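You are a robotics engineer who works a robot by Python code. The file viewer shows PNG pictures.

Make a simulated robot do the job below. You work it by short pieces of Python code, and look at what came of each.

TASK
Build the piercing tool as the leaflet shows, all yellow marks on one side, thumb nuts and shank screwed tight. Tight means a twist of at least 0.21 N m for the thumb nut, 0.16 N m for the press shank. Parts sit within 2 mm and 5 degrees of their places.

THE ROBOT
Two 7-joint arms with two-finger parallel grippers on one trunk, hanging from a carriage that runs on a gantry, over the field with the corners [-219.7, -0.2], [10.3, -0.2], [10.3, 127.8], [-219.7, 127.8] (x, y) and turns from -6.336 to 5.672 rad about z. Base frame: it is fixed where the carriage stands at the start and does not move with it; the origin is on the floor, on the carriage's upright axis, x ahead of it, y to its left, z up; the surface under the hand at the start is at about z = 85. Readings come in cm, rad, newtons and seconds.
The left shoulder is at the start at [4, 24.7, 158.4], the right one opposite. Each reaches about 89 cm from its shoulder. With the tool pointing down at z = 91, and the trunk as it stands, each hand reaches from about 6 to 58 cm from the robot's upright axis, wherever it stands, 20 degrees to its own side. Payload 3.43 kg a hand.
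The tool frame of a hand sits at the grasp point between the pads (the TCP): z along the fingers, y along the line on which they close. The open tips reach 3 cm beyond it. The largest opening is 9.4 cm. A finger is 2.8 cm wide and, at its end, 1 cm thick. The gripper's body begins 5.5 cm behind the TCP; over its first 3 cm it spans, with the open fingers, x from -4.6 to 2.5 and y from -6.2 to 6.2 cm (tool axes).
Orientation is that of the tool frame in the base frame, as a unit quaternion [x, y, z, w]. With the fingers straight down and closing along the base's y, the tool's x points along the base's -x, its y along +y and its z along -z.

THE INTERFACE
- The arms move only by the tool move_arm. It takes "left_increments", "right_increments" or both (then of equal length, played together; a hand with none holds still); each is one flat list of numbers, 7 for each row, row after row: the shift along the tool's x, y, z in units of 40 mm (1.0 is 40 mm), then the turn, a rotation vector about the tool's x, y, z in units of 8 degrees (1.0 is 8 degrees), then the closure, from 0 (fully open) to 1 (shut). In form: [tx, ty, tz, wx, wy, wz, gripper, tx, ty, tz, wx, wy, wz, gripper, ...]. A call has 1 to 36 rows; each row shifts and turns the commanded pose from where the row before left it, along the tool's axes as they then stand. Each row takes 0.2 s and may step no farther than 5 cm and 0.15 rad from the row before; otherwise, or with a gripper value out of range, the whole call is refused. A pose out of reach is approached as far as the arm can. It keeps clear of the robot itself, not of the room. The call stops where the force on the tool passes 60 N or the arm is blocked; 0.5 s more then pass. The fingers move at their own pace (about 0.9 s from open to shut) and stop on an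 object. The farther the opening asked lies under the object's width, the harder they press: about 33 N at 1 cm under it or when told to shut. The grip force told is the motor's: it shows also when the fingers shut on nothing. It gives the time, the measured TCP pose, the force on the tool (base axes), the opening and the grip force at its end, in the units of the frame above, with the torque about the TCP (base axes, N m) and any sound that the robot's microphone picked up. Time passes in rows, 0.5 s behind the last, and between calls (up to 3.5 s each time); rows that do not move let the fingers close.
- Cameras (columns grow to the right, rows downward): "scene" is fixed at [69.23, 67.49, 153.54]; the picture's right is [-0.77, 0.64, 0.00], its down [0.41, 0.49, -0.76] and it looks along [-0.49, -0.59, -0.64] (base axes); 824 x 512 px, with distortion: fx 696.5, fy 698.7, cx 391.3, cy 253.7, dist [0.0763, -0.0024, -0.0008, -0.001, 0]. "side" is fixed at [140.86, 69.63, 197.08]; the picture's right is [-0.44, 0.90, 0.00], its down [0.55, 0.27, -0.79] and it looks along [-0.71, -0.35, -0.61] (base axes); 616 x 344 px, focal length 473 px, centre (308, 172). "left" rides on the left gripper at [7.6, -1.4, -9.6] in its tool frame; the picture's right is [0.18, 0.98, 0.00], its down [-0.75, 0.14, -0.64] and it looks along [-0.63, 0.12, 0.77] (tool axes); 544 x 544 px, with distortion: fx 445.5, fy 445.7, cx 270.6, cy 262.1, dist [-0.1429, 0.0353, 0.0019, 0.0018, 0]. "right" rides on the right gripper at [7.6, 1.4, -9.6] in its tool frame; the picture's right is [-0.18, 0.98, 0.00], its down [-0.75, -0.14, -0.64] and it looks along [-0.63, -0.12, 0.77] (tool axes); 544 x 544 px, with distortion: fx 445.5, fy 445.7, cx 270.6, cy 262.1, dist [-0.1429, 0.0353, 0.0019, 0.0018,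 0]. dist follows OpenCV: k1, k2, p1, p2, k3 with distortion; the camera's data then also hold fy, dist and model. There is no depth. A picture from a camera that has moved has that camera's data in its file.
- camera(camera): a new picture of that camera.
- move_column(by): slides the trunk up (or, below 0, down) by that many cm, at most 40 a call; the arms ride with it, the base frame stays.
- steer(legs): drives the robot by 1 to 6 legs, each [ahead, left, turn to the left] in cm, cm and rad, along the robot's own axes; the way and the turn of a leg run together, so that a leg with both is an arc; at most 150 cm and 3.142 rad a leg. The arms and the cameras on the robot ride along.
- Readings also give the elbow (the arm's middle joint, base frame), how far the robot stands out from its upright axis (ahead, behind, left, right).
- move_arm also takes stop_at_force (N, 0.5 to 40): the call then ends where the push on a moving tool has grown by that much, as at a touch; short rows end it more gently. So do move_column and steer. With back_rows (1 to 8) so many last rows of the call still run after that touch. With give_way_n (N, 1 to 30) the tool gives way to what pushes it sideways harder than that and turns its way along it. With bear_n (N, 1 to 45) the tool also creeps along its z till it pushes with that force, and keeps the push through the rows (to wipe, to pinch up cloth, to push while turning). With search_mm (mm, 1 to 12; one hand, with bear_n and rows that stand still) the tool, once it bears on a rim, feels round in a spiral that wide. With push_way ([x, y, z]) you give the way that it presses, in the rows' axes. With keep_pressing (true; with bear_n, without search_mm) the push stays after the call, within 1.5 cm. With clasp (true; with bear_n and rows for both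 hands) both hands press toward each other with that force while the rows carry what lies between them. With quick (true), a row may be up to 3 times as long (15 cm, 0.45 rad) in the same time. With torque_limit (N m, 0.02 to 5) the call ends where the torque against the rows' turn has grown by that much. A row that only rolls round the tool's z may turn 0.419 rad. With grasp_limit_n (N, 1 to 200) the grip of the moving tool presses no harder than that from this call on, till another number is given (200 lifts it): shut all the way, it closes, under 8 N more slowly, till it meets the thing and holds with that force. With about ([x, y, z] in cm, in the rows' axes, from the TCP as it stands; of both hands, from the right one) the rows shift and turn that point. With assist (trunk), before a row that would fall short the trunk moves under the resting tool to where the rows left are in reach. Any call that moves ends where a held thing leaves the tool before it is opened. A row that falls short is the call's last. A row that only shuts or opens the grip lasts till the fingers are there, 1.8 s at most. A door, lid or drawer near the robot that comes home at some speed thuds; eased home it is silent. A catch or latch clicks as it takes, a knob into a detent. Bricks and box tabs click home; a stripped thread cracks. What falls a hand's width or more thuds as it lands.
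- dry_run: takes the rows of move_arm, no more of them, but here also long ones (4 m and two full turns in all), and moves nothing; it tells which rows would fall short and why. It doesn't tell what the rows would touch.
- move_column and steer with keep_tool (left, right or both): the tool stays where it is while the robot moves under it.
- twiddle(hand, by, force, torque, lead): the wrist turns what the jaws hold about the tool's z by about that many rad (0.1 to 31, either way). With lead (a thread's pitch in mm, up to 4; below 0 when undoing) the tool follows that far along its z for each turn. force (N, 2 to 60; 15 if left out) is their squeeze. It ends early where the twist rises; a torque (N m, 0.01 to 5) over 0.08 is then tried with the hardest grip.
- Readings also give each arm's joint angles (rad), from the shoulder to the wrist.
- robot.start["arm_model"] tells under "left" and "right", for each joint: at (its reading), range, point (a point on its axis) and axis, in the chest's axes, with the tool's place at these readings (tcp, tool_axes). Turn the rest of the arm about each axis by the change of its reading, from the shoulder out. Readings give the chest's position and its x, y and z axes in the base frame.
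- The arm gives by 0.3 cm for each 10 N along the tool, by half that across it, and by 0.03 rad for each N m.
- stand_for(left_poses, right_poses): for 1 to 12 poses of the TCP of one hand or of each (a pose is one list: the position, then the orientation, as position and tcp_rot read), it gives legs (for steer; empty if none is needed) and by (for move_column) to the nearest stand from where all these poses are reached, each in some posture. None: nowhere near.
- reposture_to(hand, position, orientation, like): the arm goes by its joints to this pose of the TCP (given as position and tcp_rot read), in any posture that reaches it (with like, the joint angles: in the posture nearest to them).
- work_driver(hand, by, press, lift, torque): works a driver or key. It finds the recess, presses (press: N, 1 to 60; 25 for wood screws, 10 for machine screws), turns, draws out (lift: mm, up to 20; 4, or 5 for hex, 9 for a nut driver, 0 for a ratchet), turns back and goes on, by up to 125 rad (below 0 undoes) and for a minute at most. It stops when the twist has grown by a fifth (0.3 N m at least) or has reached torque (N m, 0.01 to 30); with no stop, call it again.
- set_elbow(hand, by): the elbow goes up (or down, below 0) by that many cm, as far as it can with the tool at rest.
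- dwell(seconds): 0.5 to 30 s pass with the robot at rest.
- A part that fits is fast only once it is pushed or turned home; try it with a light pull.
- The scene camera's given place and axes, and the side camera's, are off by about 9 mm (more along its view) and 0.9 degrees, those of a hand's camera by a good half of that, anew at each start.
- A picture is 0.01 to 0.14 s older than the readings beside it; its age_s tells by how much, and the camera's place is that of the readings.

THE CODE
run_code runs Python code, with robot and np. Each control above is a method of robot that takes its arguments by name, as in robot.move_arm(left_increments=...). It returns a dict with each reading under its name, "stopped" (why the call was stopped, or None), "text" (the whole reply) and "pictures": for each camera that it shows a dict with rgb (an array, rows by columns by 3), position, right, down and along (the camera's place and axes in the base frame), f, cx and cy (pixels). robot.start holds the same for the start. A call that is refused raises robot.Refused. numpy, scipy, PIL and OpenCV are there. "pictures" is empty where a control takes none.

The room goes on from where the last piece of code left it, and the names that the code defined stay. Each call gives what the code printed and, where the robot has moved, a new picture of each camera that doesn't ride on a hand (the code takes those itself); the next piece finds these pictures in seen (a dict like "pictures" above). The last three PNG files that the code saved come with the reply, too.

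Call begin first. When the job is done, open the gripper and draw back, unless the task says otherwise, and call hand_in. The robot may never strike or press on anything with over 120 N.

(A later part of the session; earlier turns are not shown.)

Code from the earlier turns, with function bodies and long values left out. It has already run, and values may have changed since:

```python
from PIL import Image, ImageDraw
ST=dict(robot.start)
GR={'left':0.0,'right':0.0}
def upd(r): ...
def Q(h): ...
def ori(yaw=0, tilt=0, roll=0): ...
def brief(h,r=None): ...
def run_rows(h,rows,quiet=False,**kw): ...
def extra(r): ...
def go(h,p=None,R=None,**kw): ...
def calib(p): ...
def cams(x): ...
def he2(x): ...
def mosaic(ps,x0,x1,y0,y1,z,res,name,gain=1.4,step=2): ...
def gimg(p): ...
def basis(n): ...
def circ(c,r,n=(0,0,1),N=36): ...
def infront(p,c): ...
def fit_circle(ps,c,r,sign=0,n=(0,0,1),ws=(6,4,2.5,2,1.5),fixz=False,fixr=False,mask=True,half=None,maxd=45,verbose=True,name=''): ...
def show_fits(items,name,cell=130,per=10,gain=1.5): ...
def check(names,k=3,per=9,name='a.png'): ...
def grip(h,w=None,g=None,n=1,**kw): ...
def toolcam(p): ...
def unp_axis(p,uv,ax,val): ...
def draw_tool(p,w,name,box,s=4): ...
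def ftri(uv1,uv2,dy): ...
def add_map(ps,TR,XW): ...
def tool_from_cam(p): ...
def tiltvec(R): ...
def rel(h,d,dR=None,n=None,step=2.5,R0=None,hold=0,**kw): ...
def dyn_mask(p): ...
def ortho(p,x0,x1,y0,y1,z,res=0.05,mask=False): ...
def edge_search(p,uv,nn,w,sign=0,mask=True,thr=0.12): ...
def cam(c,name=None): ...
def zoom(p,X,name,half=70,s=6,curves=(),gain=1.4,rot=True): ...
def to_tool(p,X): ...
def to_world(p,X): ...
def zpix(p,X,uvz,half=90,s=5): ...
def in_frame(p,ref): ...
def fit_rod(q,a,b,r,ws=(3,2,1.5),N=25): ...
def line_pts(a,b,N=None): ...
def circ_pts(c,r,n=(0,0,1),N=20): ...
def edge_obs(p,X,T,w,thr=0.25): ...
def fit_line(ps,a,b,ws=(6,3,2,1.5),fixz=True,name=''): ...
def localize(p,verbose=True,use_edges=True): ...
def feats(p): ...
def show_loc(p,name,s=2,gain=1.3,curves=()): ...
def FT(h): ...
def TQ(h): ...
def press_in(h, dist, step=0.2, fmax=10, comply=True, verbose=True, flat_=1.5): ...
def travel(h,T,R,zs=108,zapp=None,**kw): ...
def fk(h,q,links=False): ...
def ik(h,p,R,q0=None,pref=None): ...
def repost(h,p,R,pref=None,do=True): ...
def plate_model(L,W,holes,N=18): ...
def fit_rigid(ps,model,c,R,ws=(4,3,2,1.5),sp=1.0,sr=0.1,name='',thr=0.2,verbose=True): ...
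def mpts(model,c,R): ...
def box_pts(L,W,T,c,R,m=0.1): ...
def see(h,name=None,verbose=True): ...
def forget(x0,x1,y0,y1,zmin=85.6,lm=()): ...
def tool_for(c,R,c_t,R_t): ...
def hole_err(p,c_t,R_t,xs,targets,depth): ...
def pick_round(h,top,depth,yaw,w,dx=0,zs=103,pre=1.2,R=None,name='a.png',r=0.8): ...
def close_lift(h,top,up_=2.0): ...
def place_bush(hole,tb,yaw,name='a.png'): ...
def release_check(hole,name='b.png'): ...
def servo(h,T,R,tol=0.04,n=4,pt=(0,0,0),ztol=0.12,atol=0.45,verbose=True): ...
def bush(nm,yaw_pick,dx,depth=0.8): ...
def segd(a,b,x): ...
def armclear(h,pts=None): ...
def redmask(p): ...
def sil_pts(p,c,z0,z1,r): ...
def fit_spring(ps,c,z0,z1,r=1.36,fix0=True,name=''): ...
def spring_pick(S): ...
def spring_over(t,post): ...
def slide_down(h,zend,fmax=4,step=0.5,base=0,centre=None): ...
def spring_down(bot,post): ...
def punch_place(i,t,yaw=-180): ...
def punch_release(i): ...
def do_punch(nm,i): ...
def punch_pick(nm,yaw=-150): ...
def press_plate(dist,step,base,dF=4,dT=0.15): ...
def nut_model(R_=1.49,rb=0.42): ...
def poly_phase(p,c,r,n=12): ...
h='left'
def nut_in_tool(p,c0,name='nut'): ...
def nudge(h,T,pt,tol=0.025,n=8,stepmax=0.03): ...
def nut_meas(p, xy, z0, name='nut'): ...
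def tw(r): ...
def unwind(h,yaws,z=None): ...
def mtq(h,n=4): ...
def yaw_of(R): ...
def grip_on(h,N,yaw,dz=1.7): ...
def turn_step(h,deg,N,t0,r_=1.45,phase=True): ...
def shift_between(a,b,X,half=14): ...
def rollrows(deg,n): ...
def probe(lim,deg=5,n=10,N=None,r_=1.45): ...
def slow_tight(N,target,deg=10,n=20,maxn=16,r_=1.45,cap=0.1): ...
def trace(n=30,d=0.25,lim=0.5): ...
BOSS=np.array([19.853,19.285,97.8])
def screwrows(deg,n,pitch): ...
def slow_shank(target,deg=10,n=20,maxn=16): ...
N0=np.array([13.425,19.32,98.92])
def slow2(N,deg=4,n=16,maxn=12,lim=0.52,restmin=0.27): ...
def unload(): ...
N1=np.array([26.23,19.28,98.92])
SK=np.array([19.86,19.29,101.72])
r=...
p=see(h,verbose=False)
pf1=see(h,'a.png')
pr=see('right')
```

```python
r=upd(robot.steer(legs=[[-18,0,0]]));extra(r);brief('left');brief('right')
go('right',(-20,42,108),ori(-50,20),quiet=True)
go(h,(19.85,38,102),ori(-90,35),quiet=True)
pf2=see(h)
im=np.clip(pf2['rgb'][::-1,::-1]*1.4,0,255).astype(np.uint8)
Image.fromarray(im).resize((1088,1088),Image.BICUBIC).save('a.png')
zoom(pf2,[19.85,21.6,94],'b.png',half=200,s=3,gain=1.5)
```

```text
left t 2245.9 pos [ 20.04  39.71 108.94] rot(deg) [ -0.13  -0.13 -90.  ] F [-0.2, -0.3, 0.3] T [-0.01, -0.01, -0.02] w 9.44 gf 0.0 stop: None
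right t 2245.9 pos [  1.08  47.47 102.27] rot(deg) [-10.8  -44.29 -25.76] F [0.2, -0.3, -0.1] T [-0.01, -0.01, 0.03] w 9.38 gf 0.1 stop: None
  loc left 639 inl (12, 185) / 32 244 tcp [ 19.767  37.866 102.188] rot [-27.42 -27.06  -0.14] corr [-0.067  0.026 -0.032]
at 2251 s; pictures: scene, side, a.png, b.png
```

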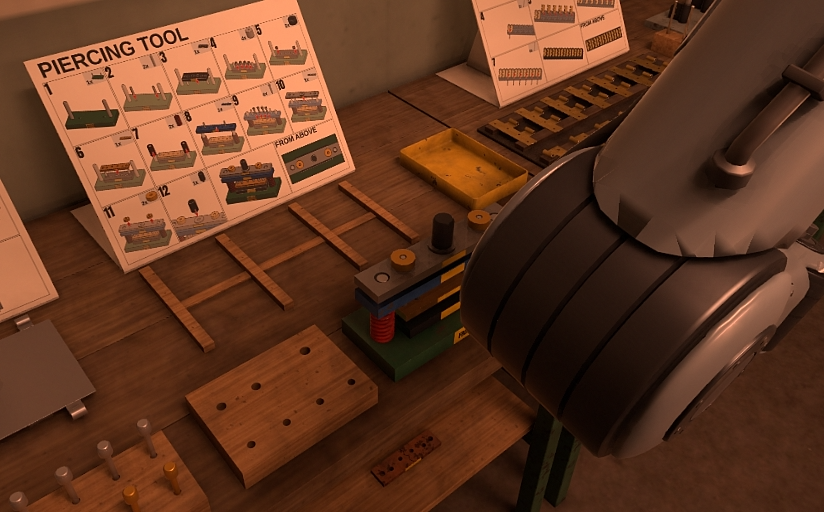

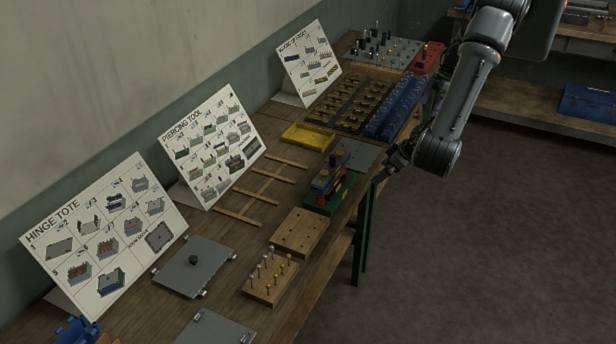

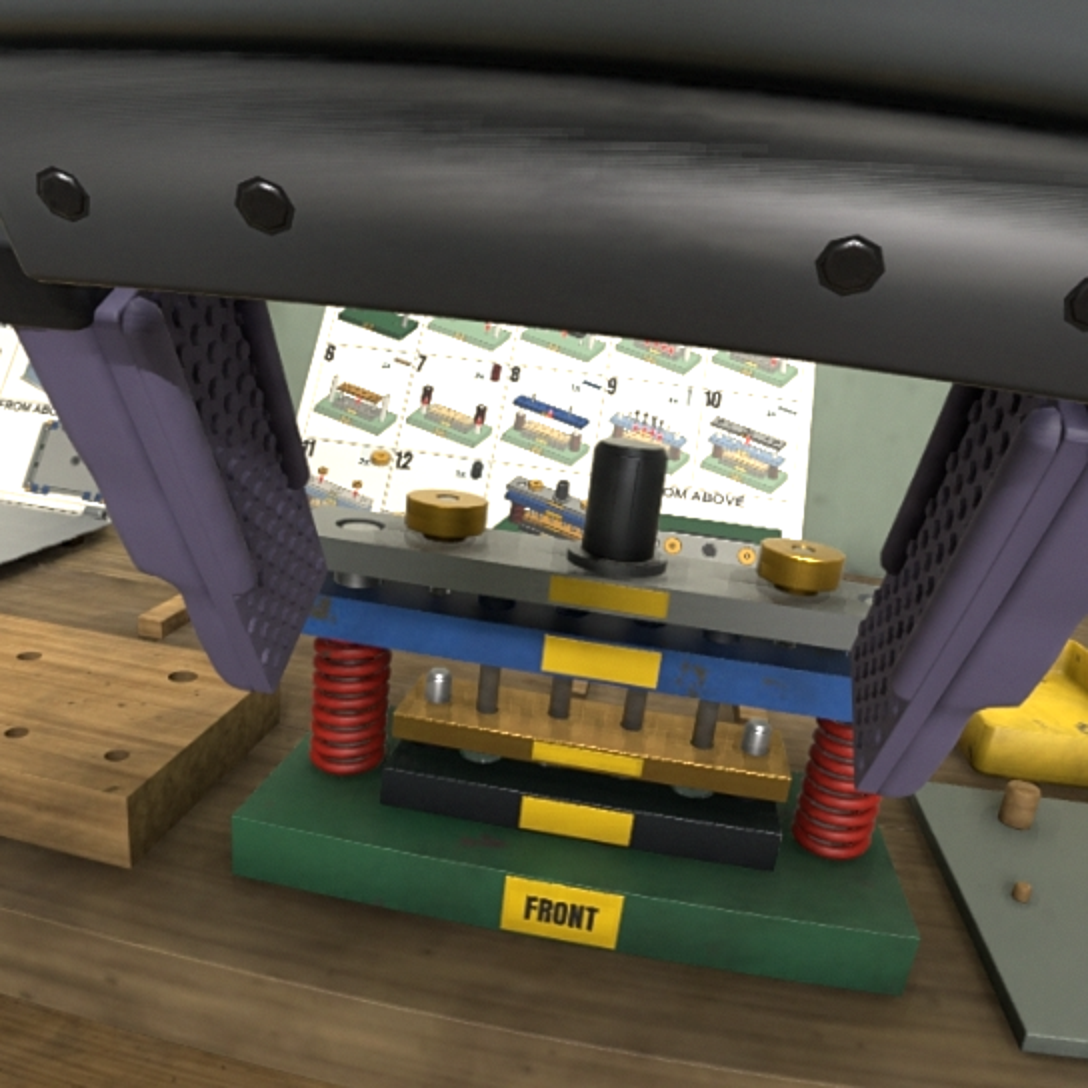

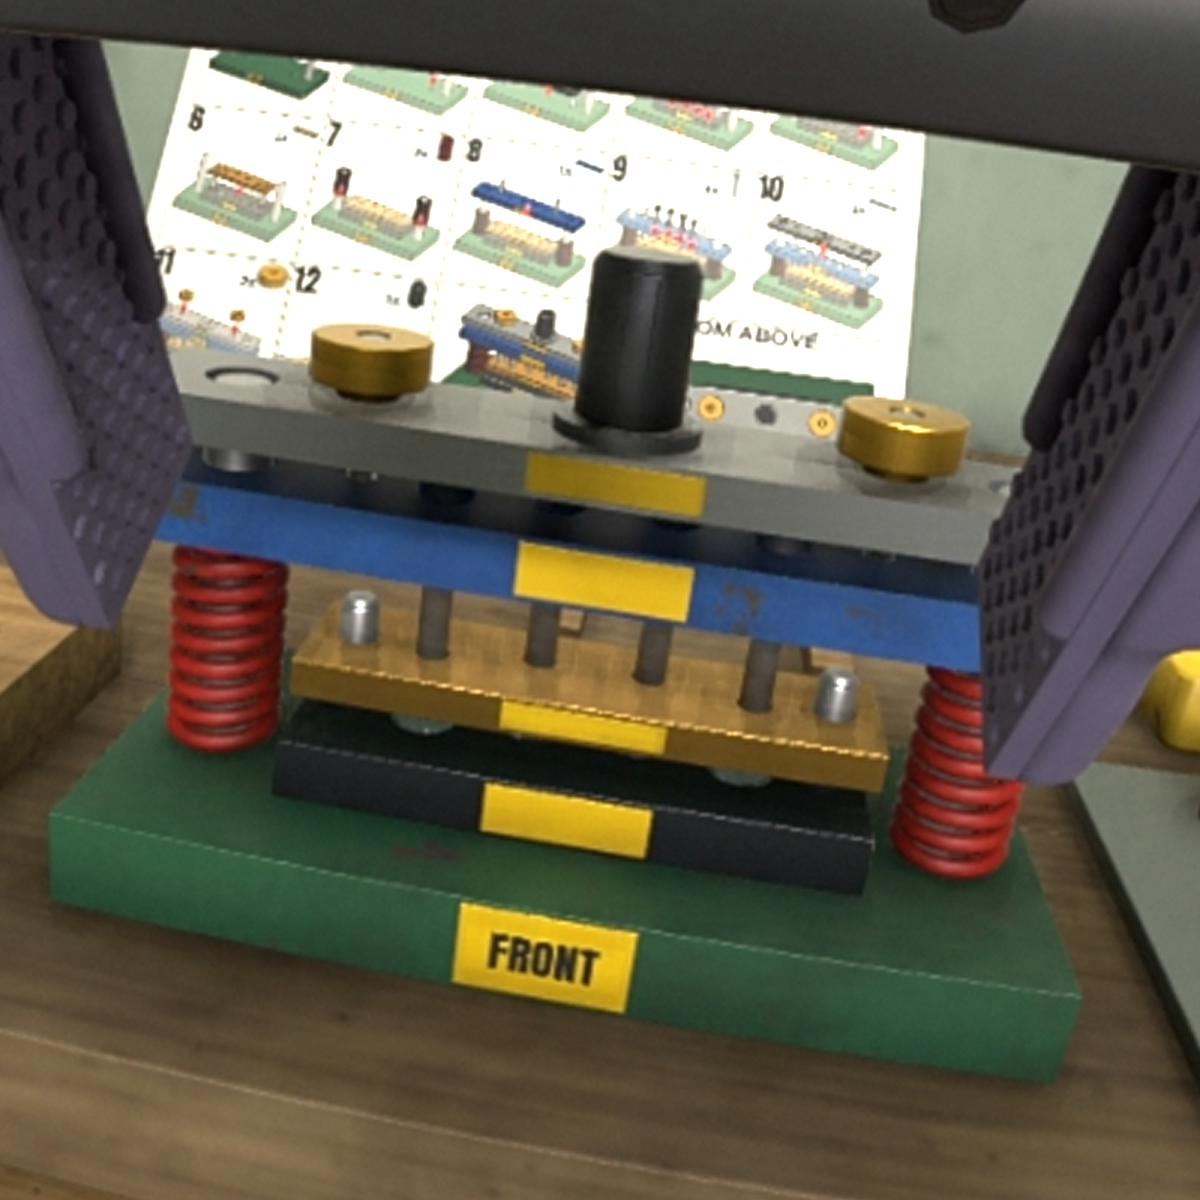

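```python
q=pf2
curves=[np.linspace([7.85,21.63,97.415],[31.85,21.63,97.415],60),np.linspace([7.85,21.63,95.22],[31.85,21.63,95.22],60),circ([19.86,19.29,97.8],1.28),circ([13.43,19.32,98.92],1.47),circ([26.23,19.28,98.92],1.47)]
zoom(q,[19.85,21.6,97],'c.png',half=150,s=4,gain=1.5,curves=curves)
go(h,(16,44,110),ori(-90,10),quiet=True)
r=upd(robot.steer(legs=[[-10,-25,0]]));extra(r);brief('left');brief('right')
a=robot.start['pictures']['scene']['rgb'];rr=robot.camera(camera='scene');b=rr['pictures']['scene']['rgb']
Image.fromarray(np.vstack([a,b])).save('a.png')
a=robot.start['pictures']['side']['rgb'];b=robot.camera(camera='side')['pictures']['side']['rgb']
Image.fromarray(np.vstack([a,b])).resize((924,1032),Image.BICUBIC).save('b.png')
```

```text
left t 2254.3 pos [ -8.97  53.9  110.05] rot(deg) [ -8.16  -7.91 -90.06] F [1.0, 0.5, 0.0] T [0.01, 0.0, -0.01] w 9.44 gf 0.0 stop: None
right t 2254.3 pos [-44.95  51.89 107.94] rot(deg) [ -8.56 -18.66 -49.44] F [-1.2, 0.8, 0.7] T [0.0, -0.01, 0.01] w 9.38 gf 0.0 stop: None
at 2254 s; pictures: scene, side, c.png, a.png, b.png
```

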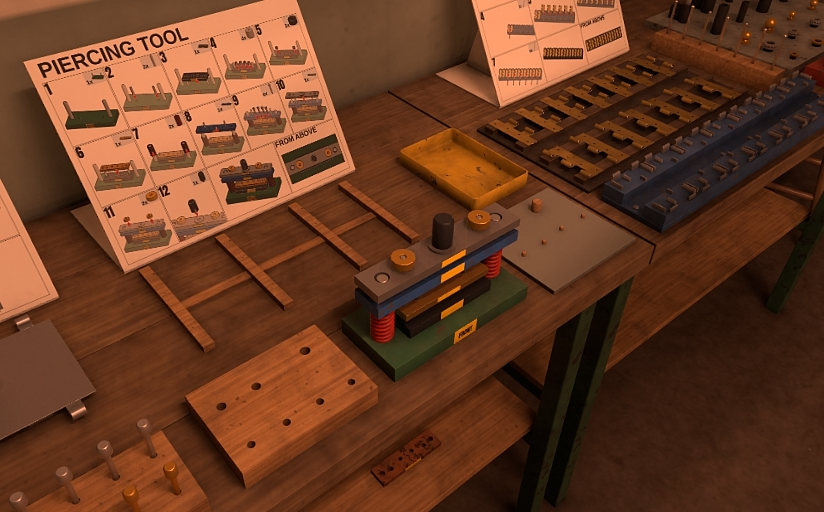

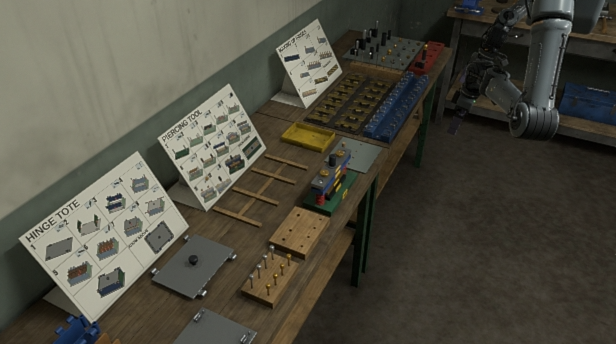

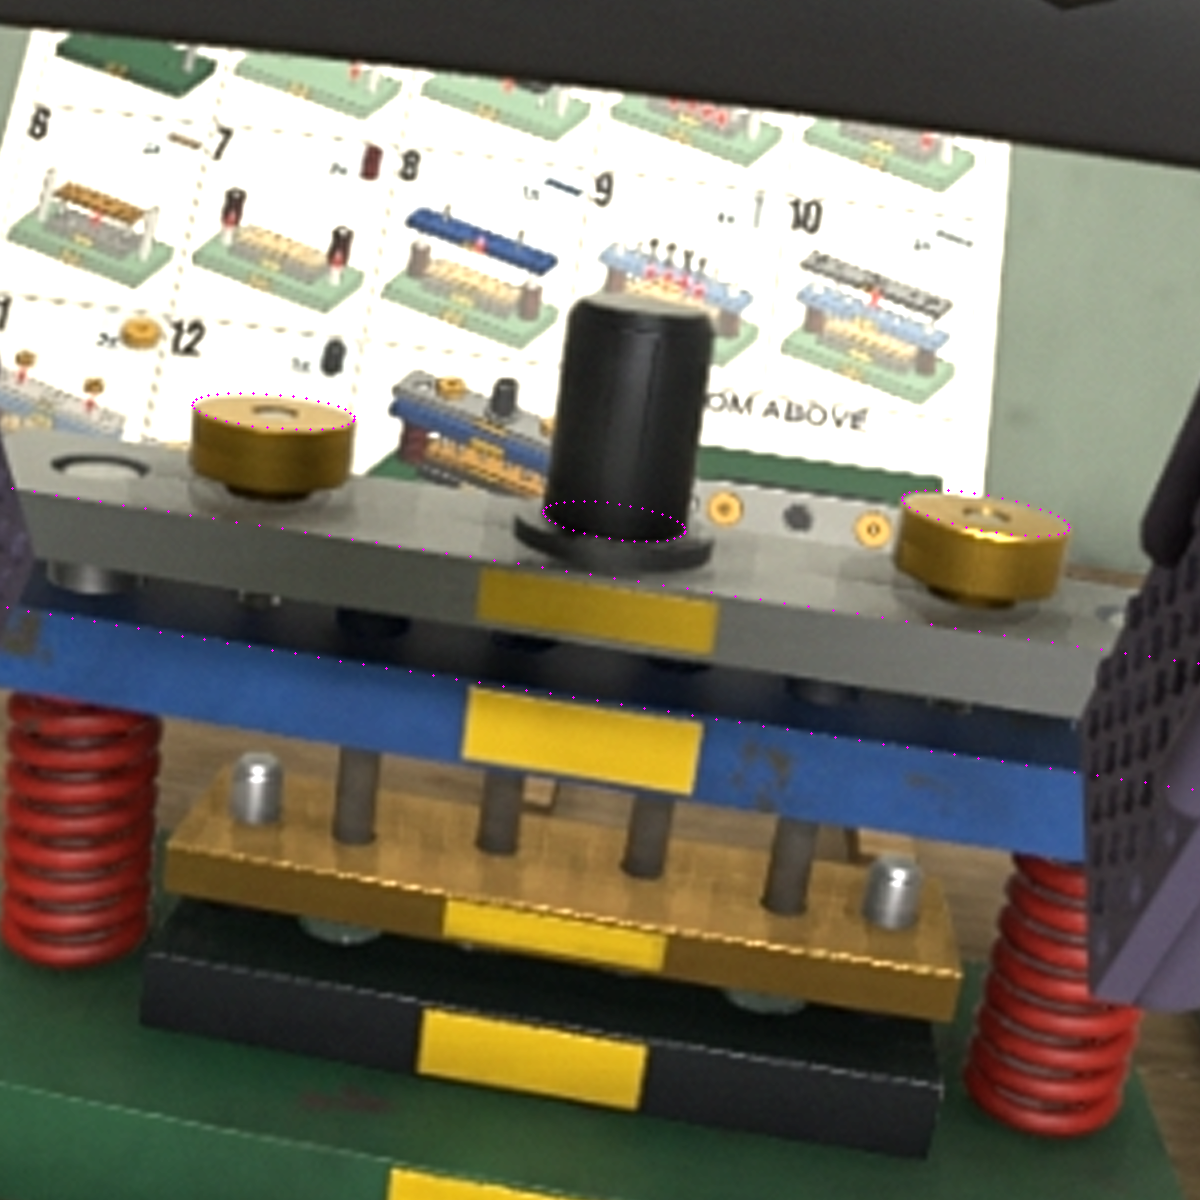

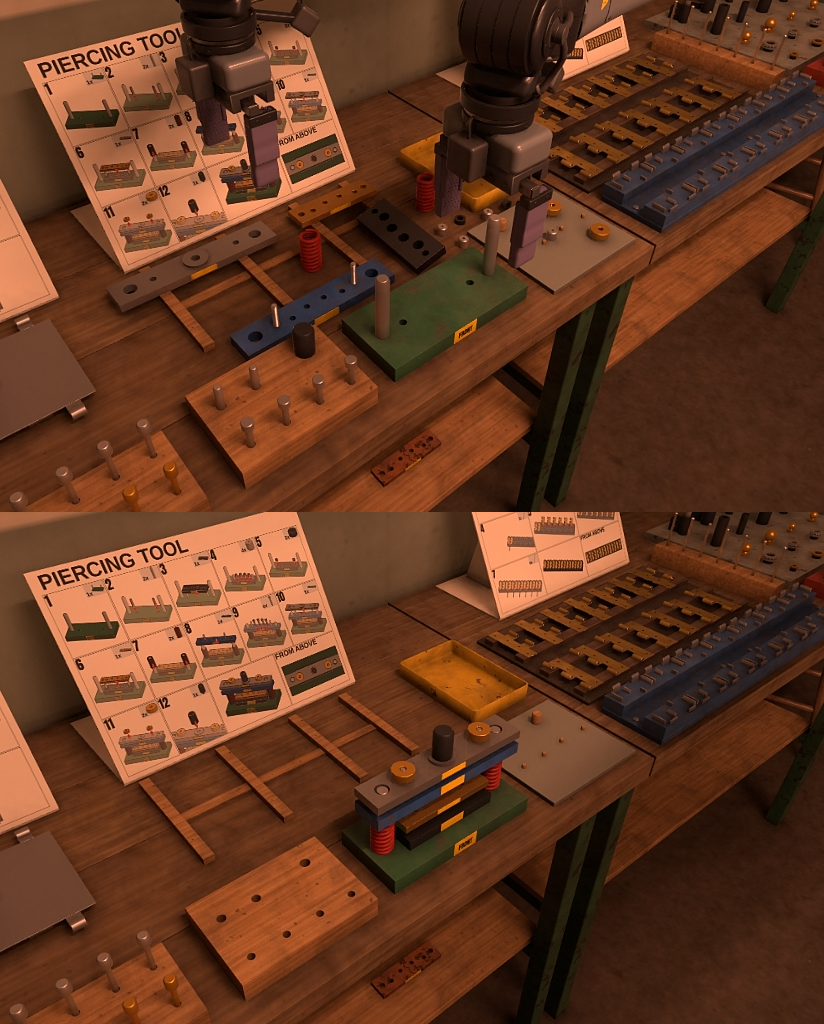

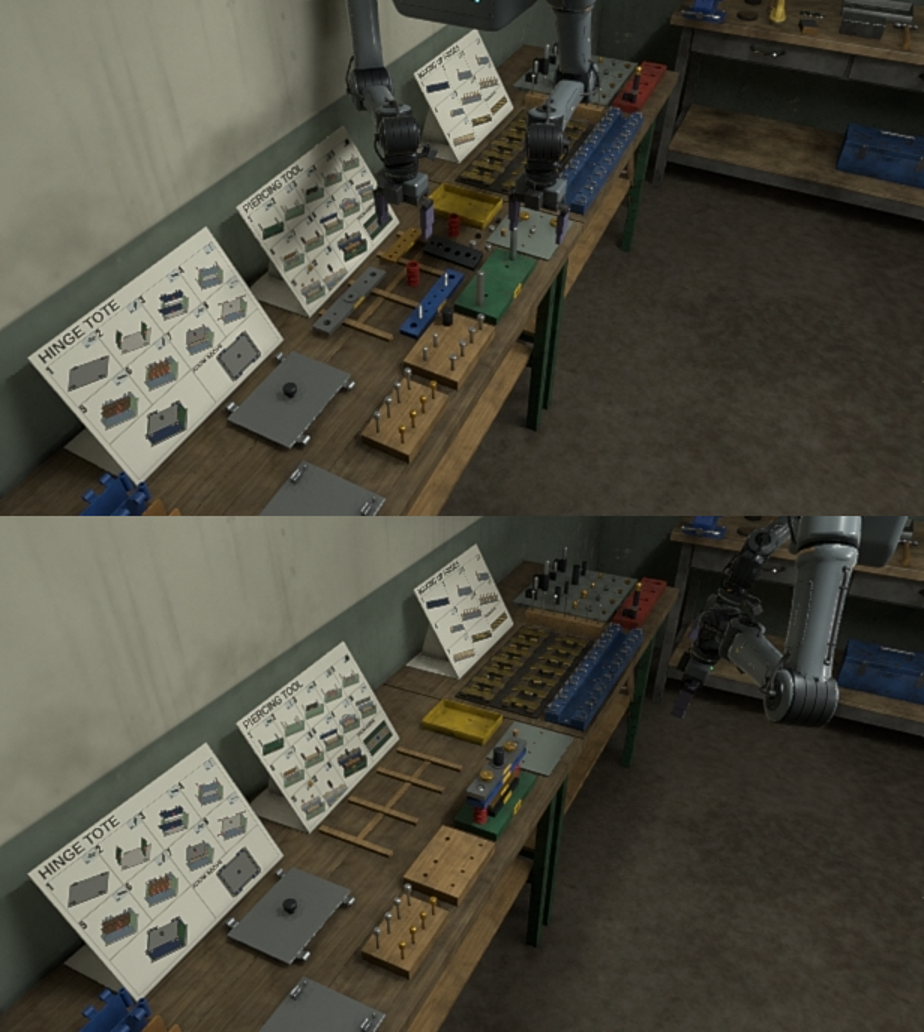

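Request:
hand_in()

```text
Handed in.
```

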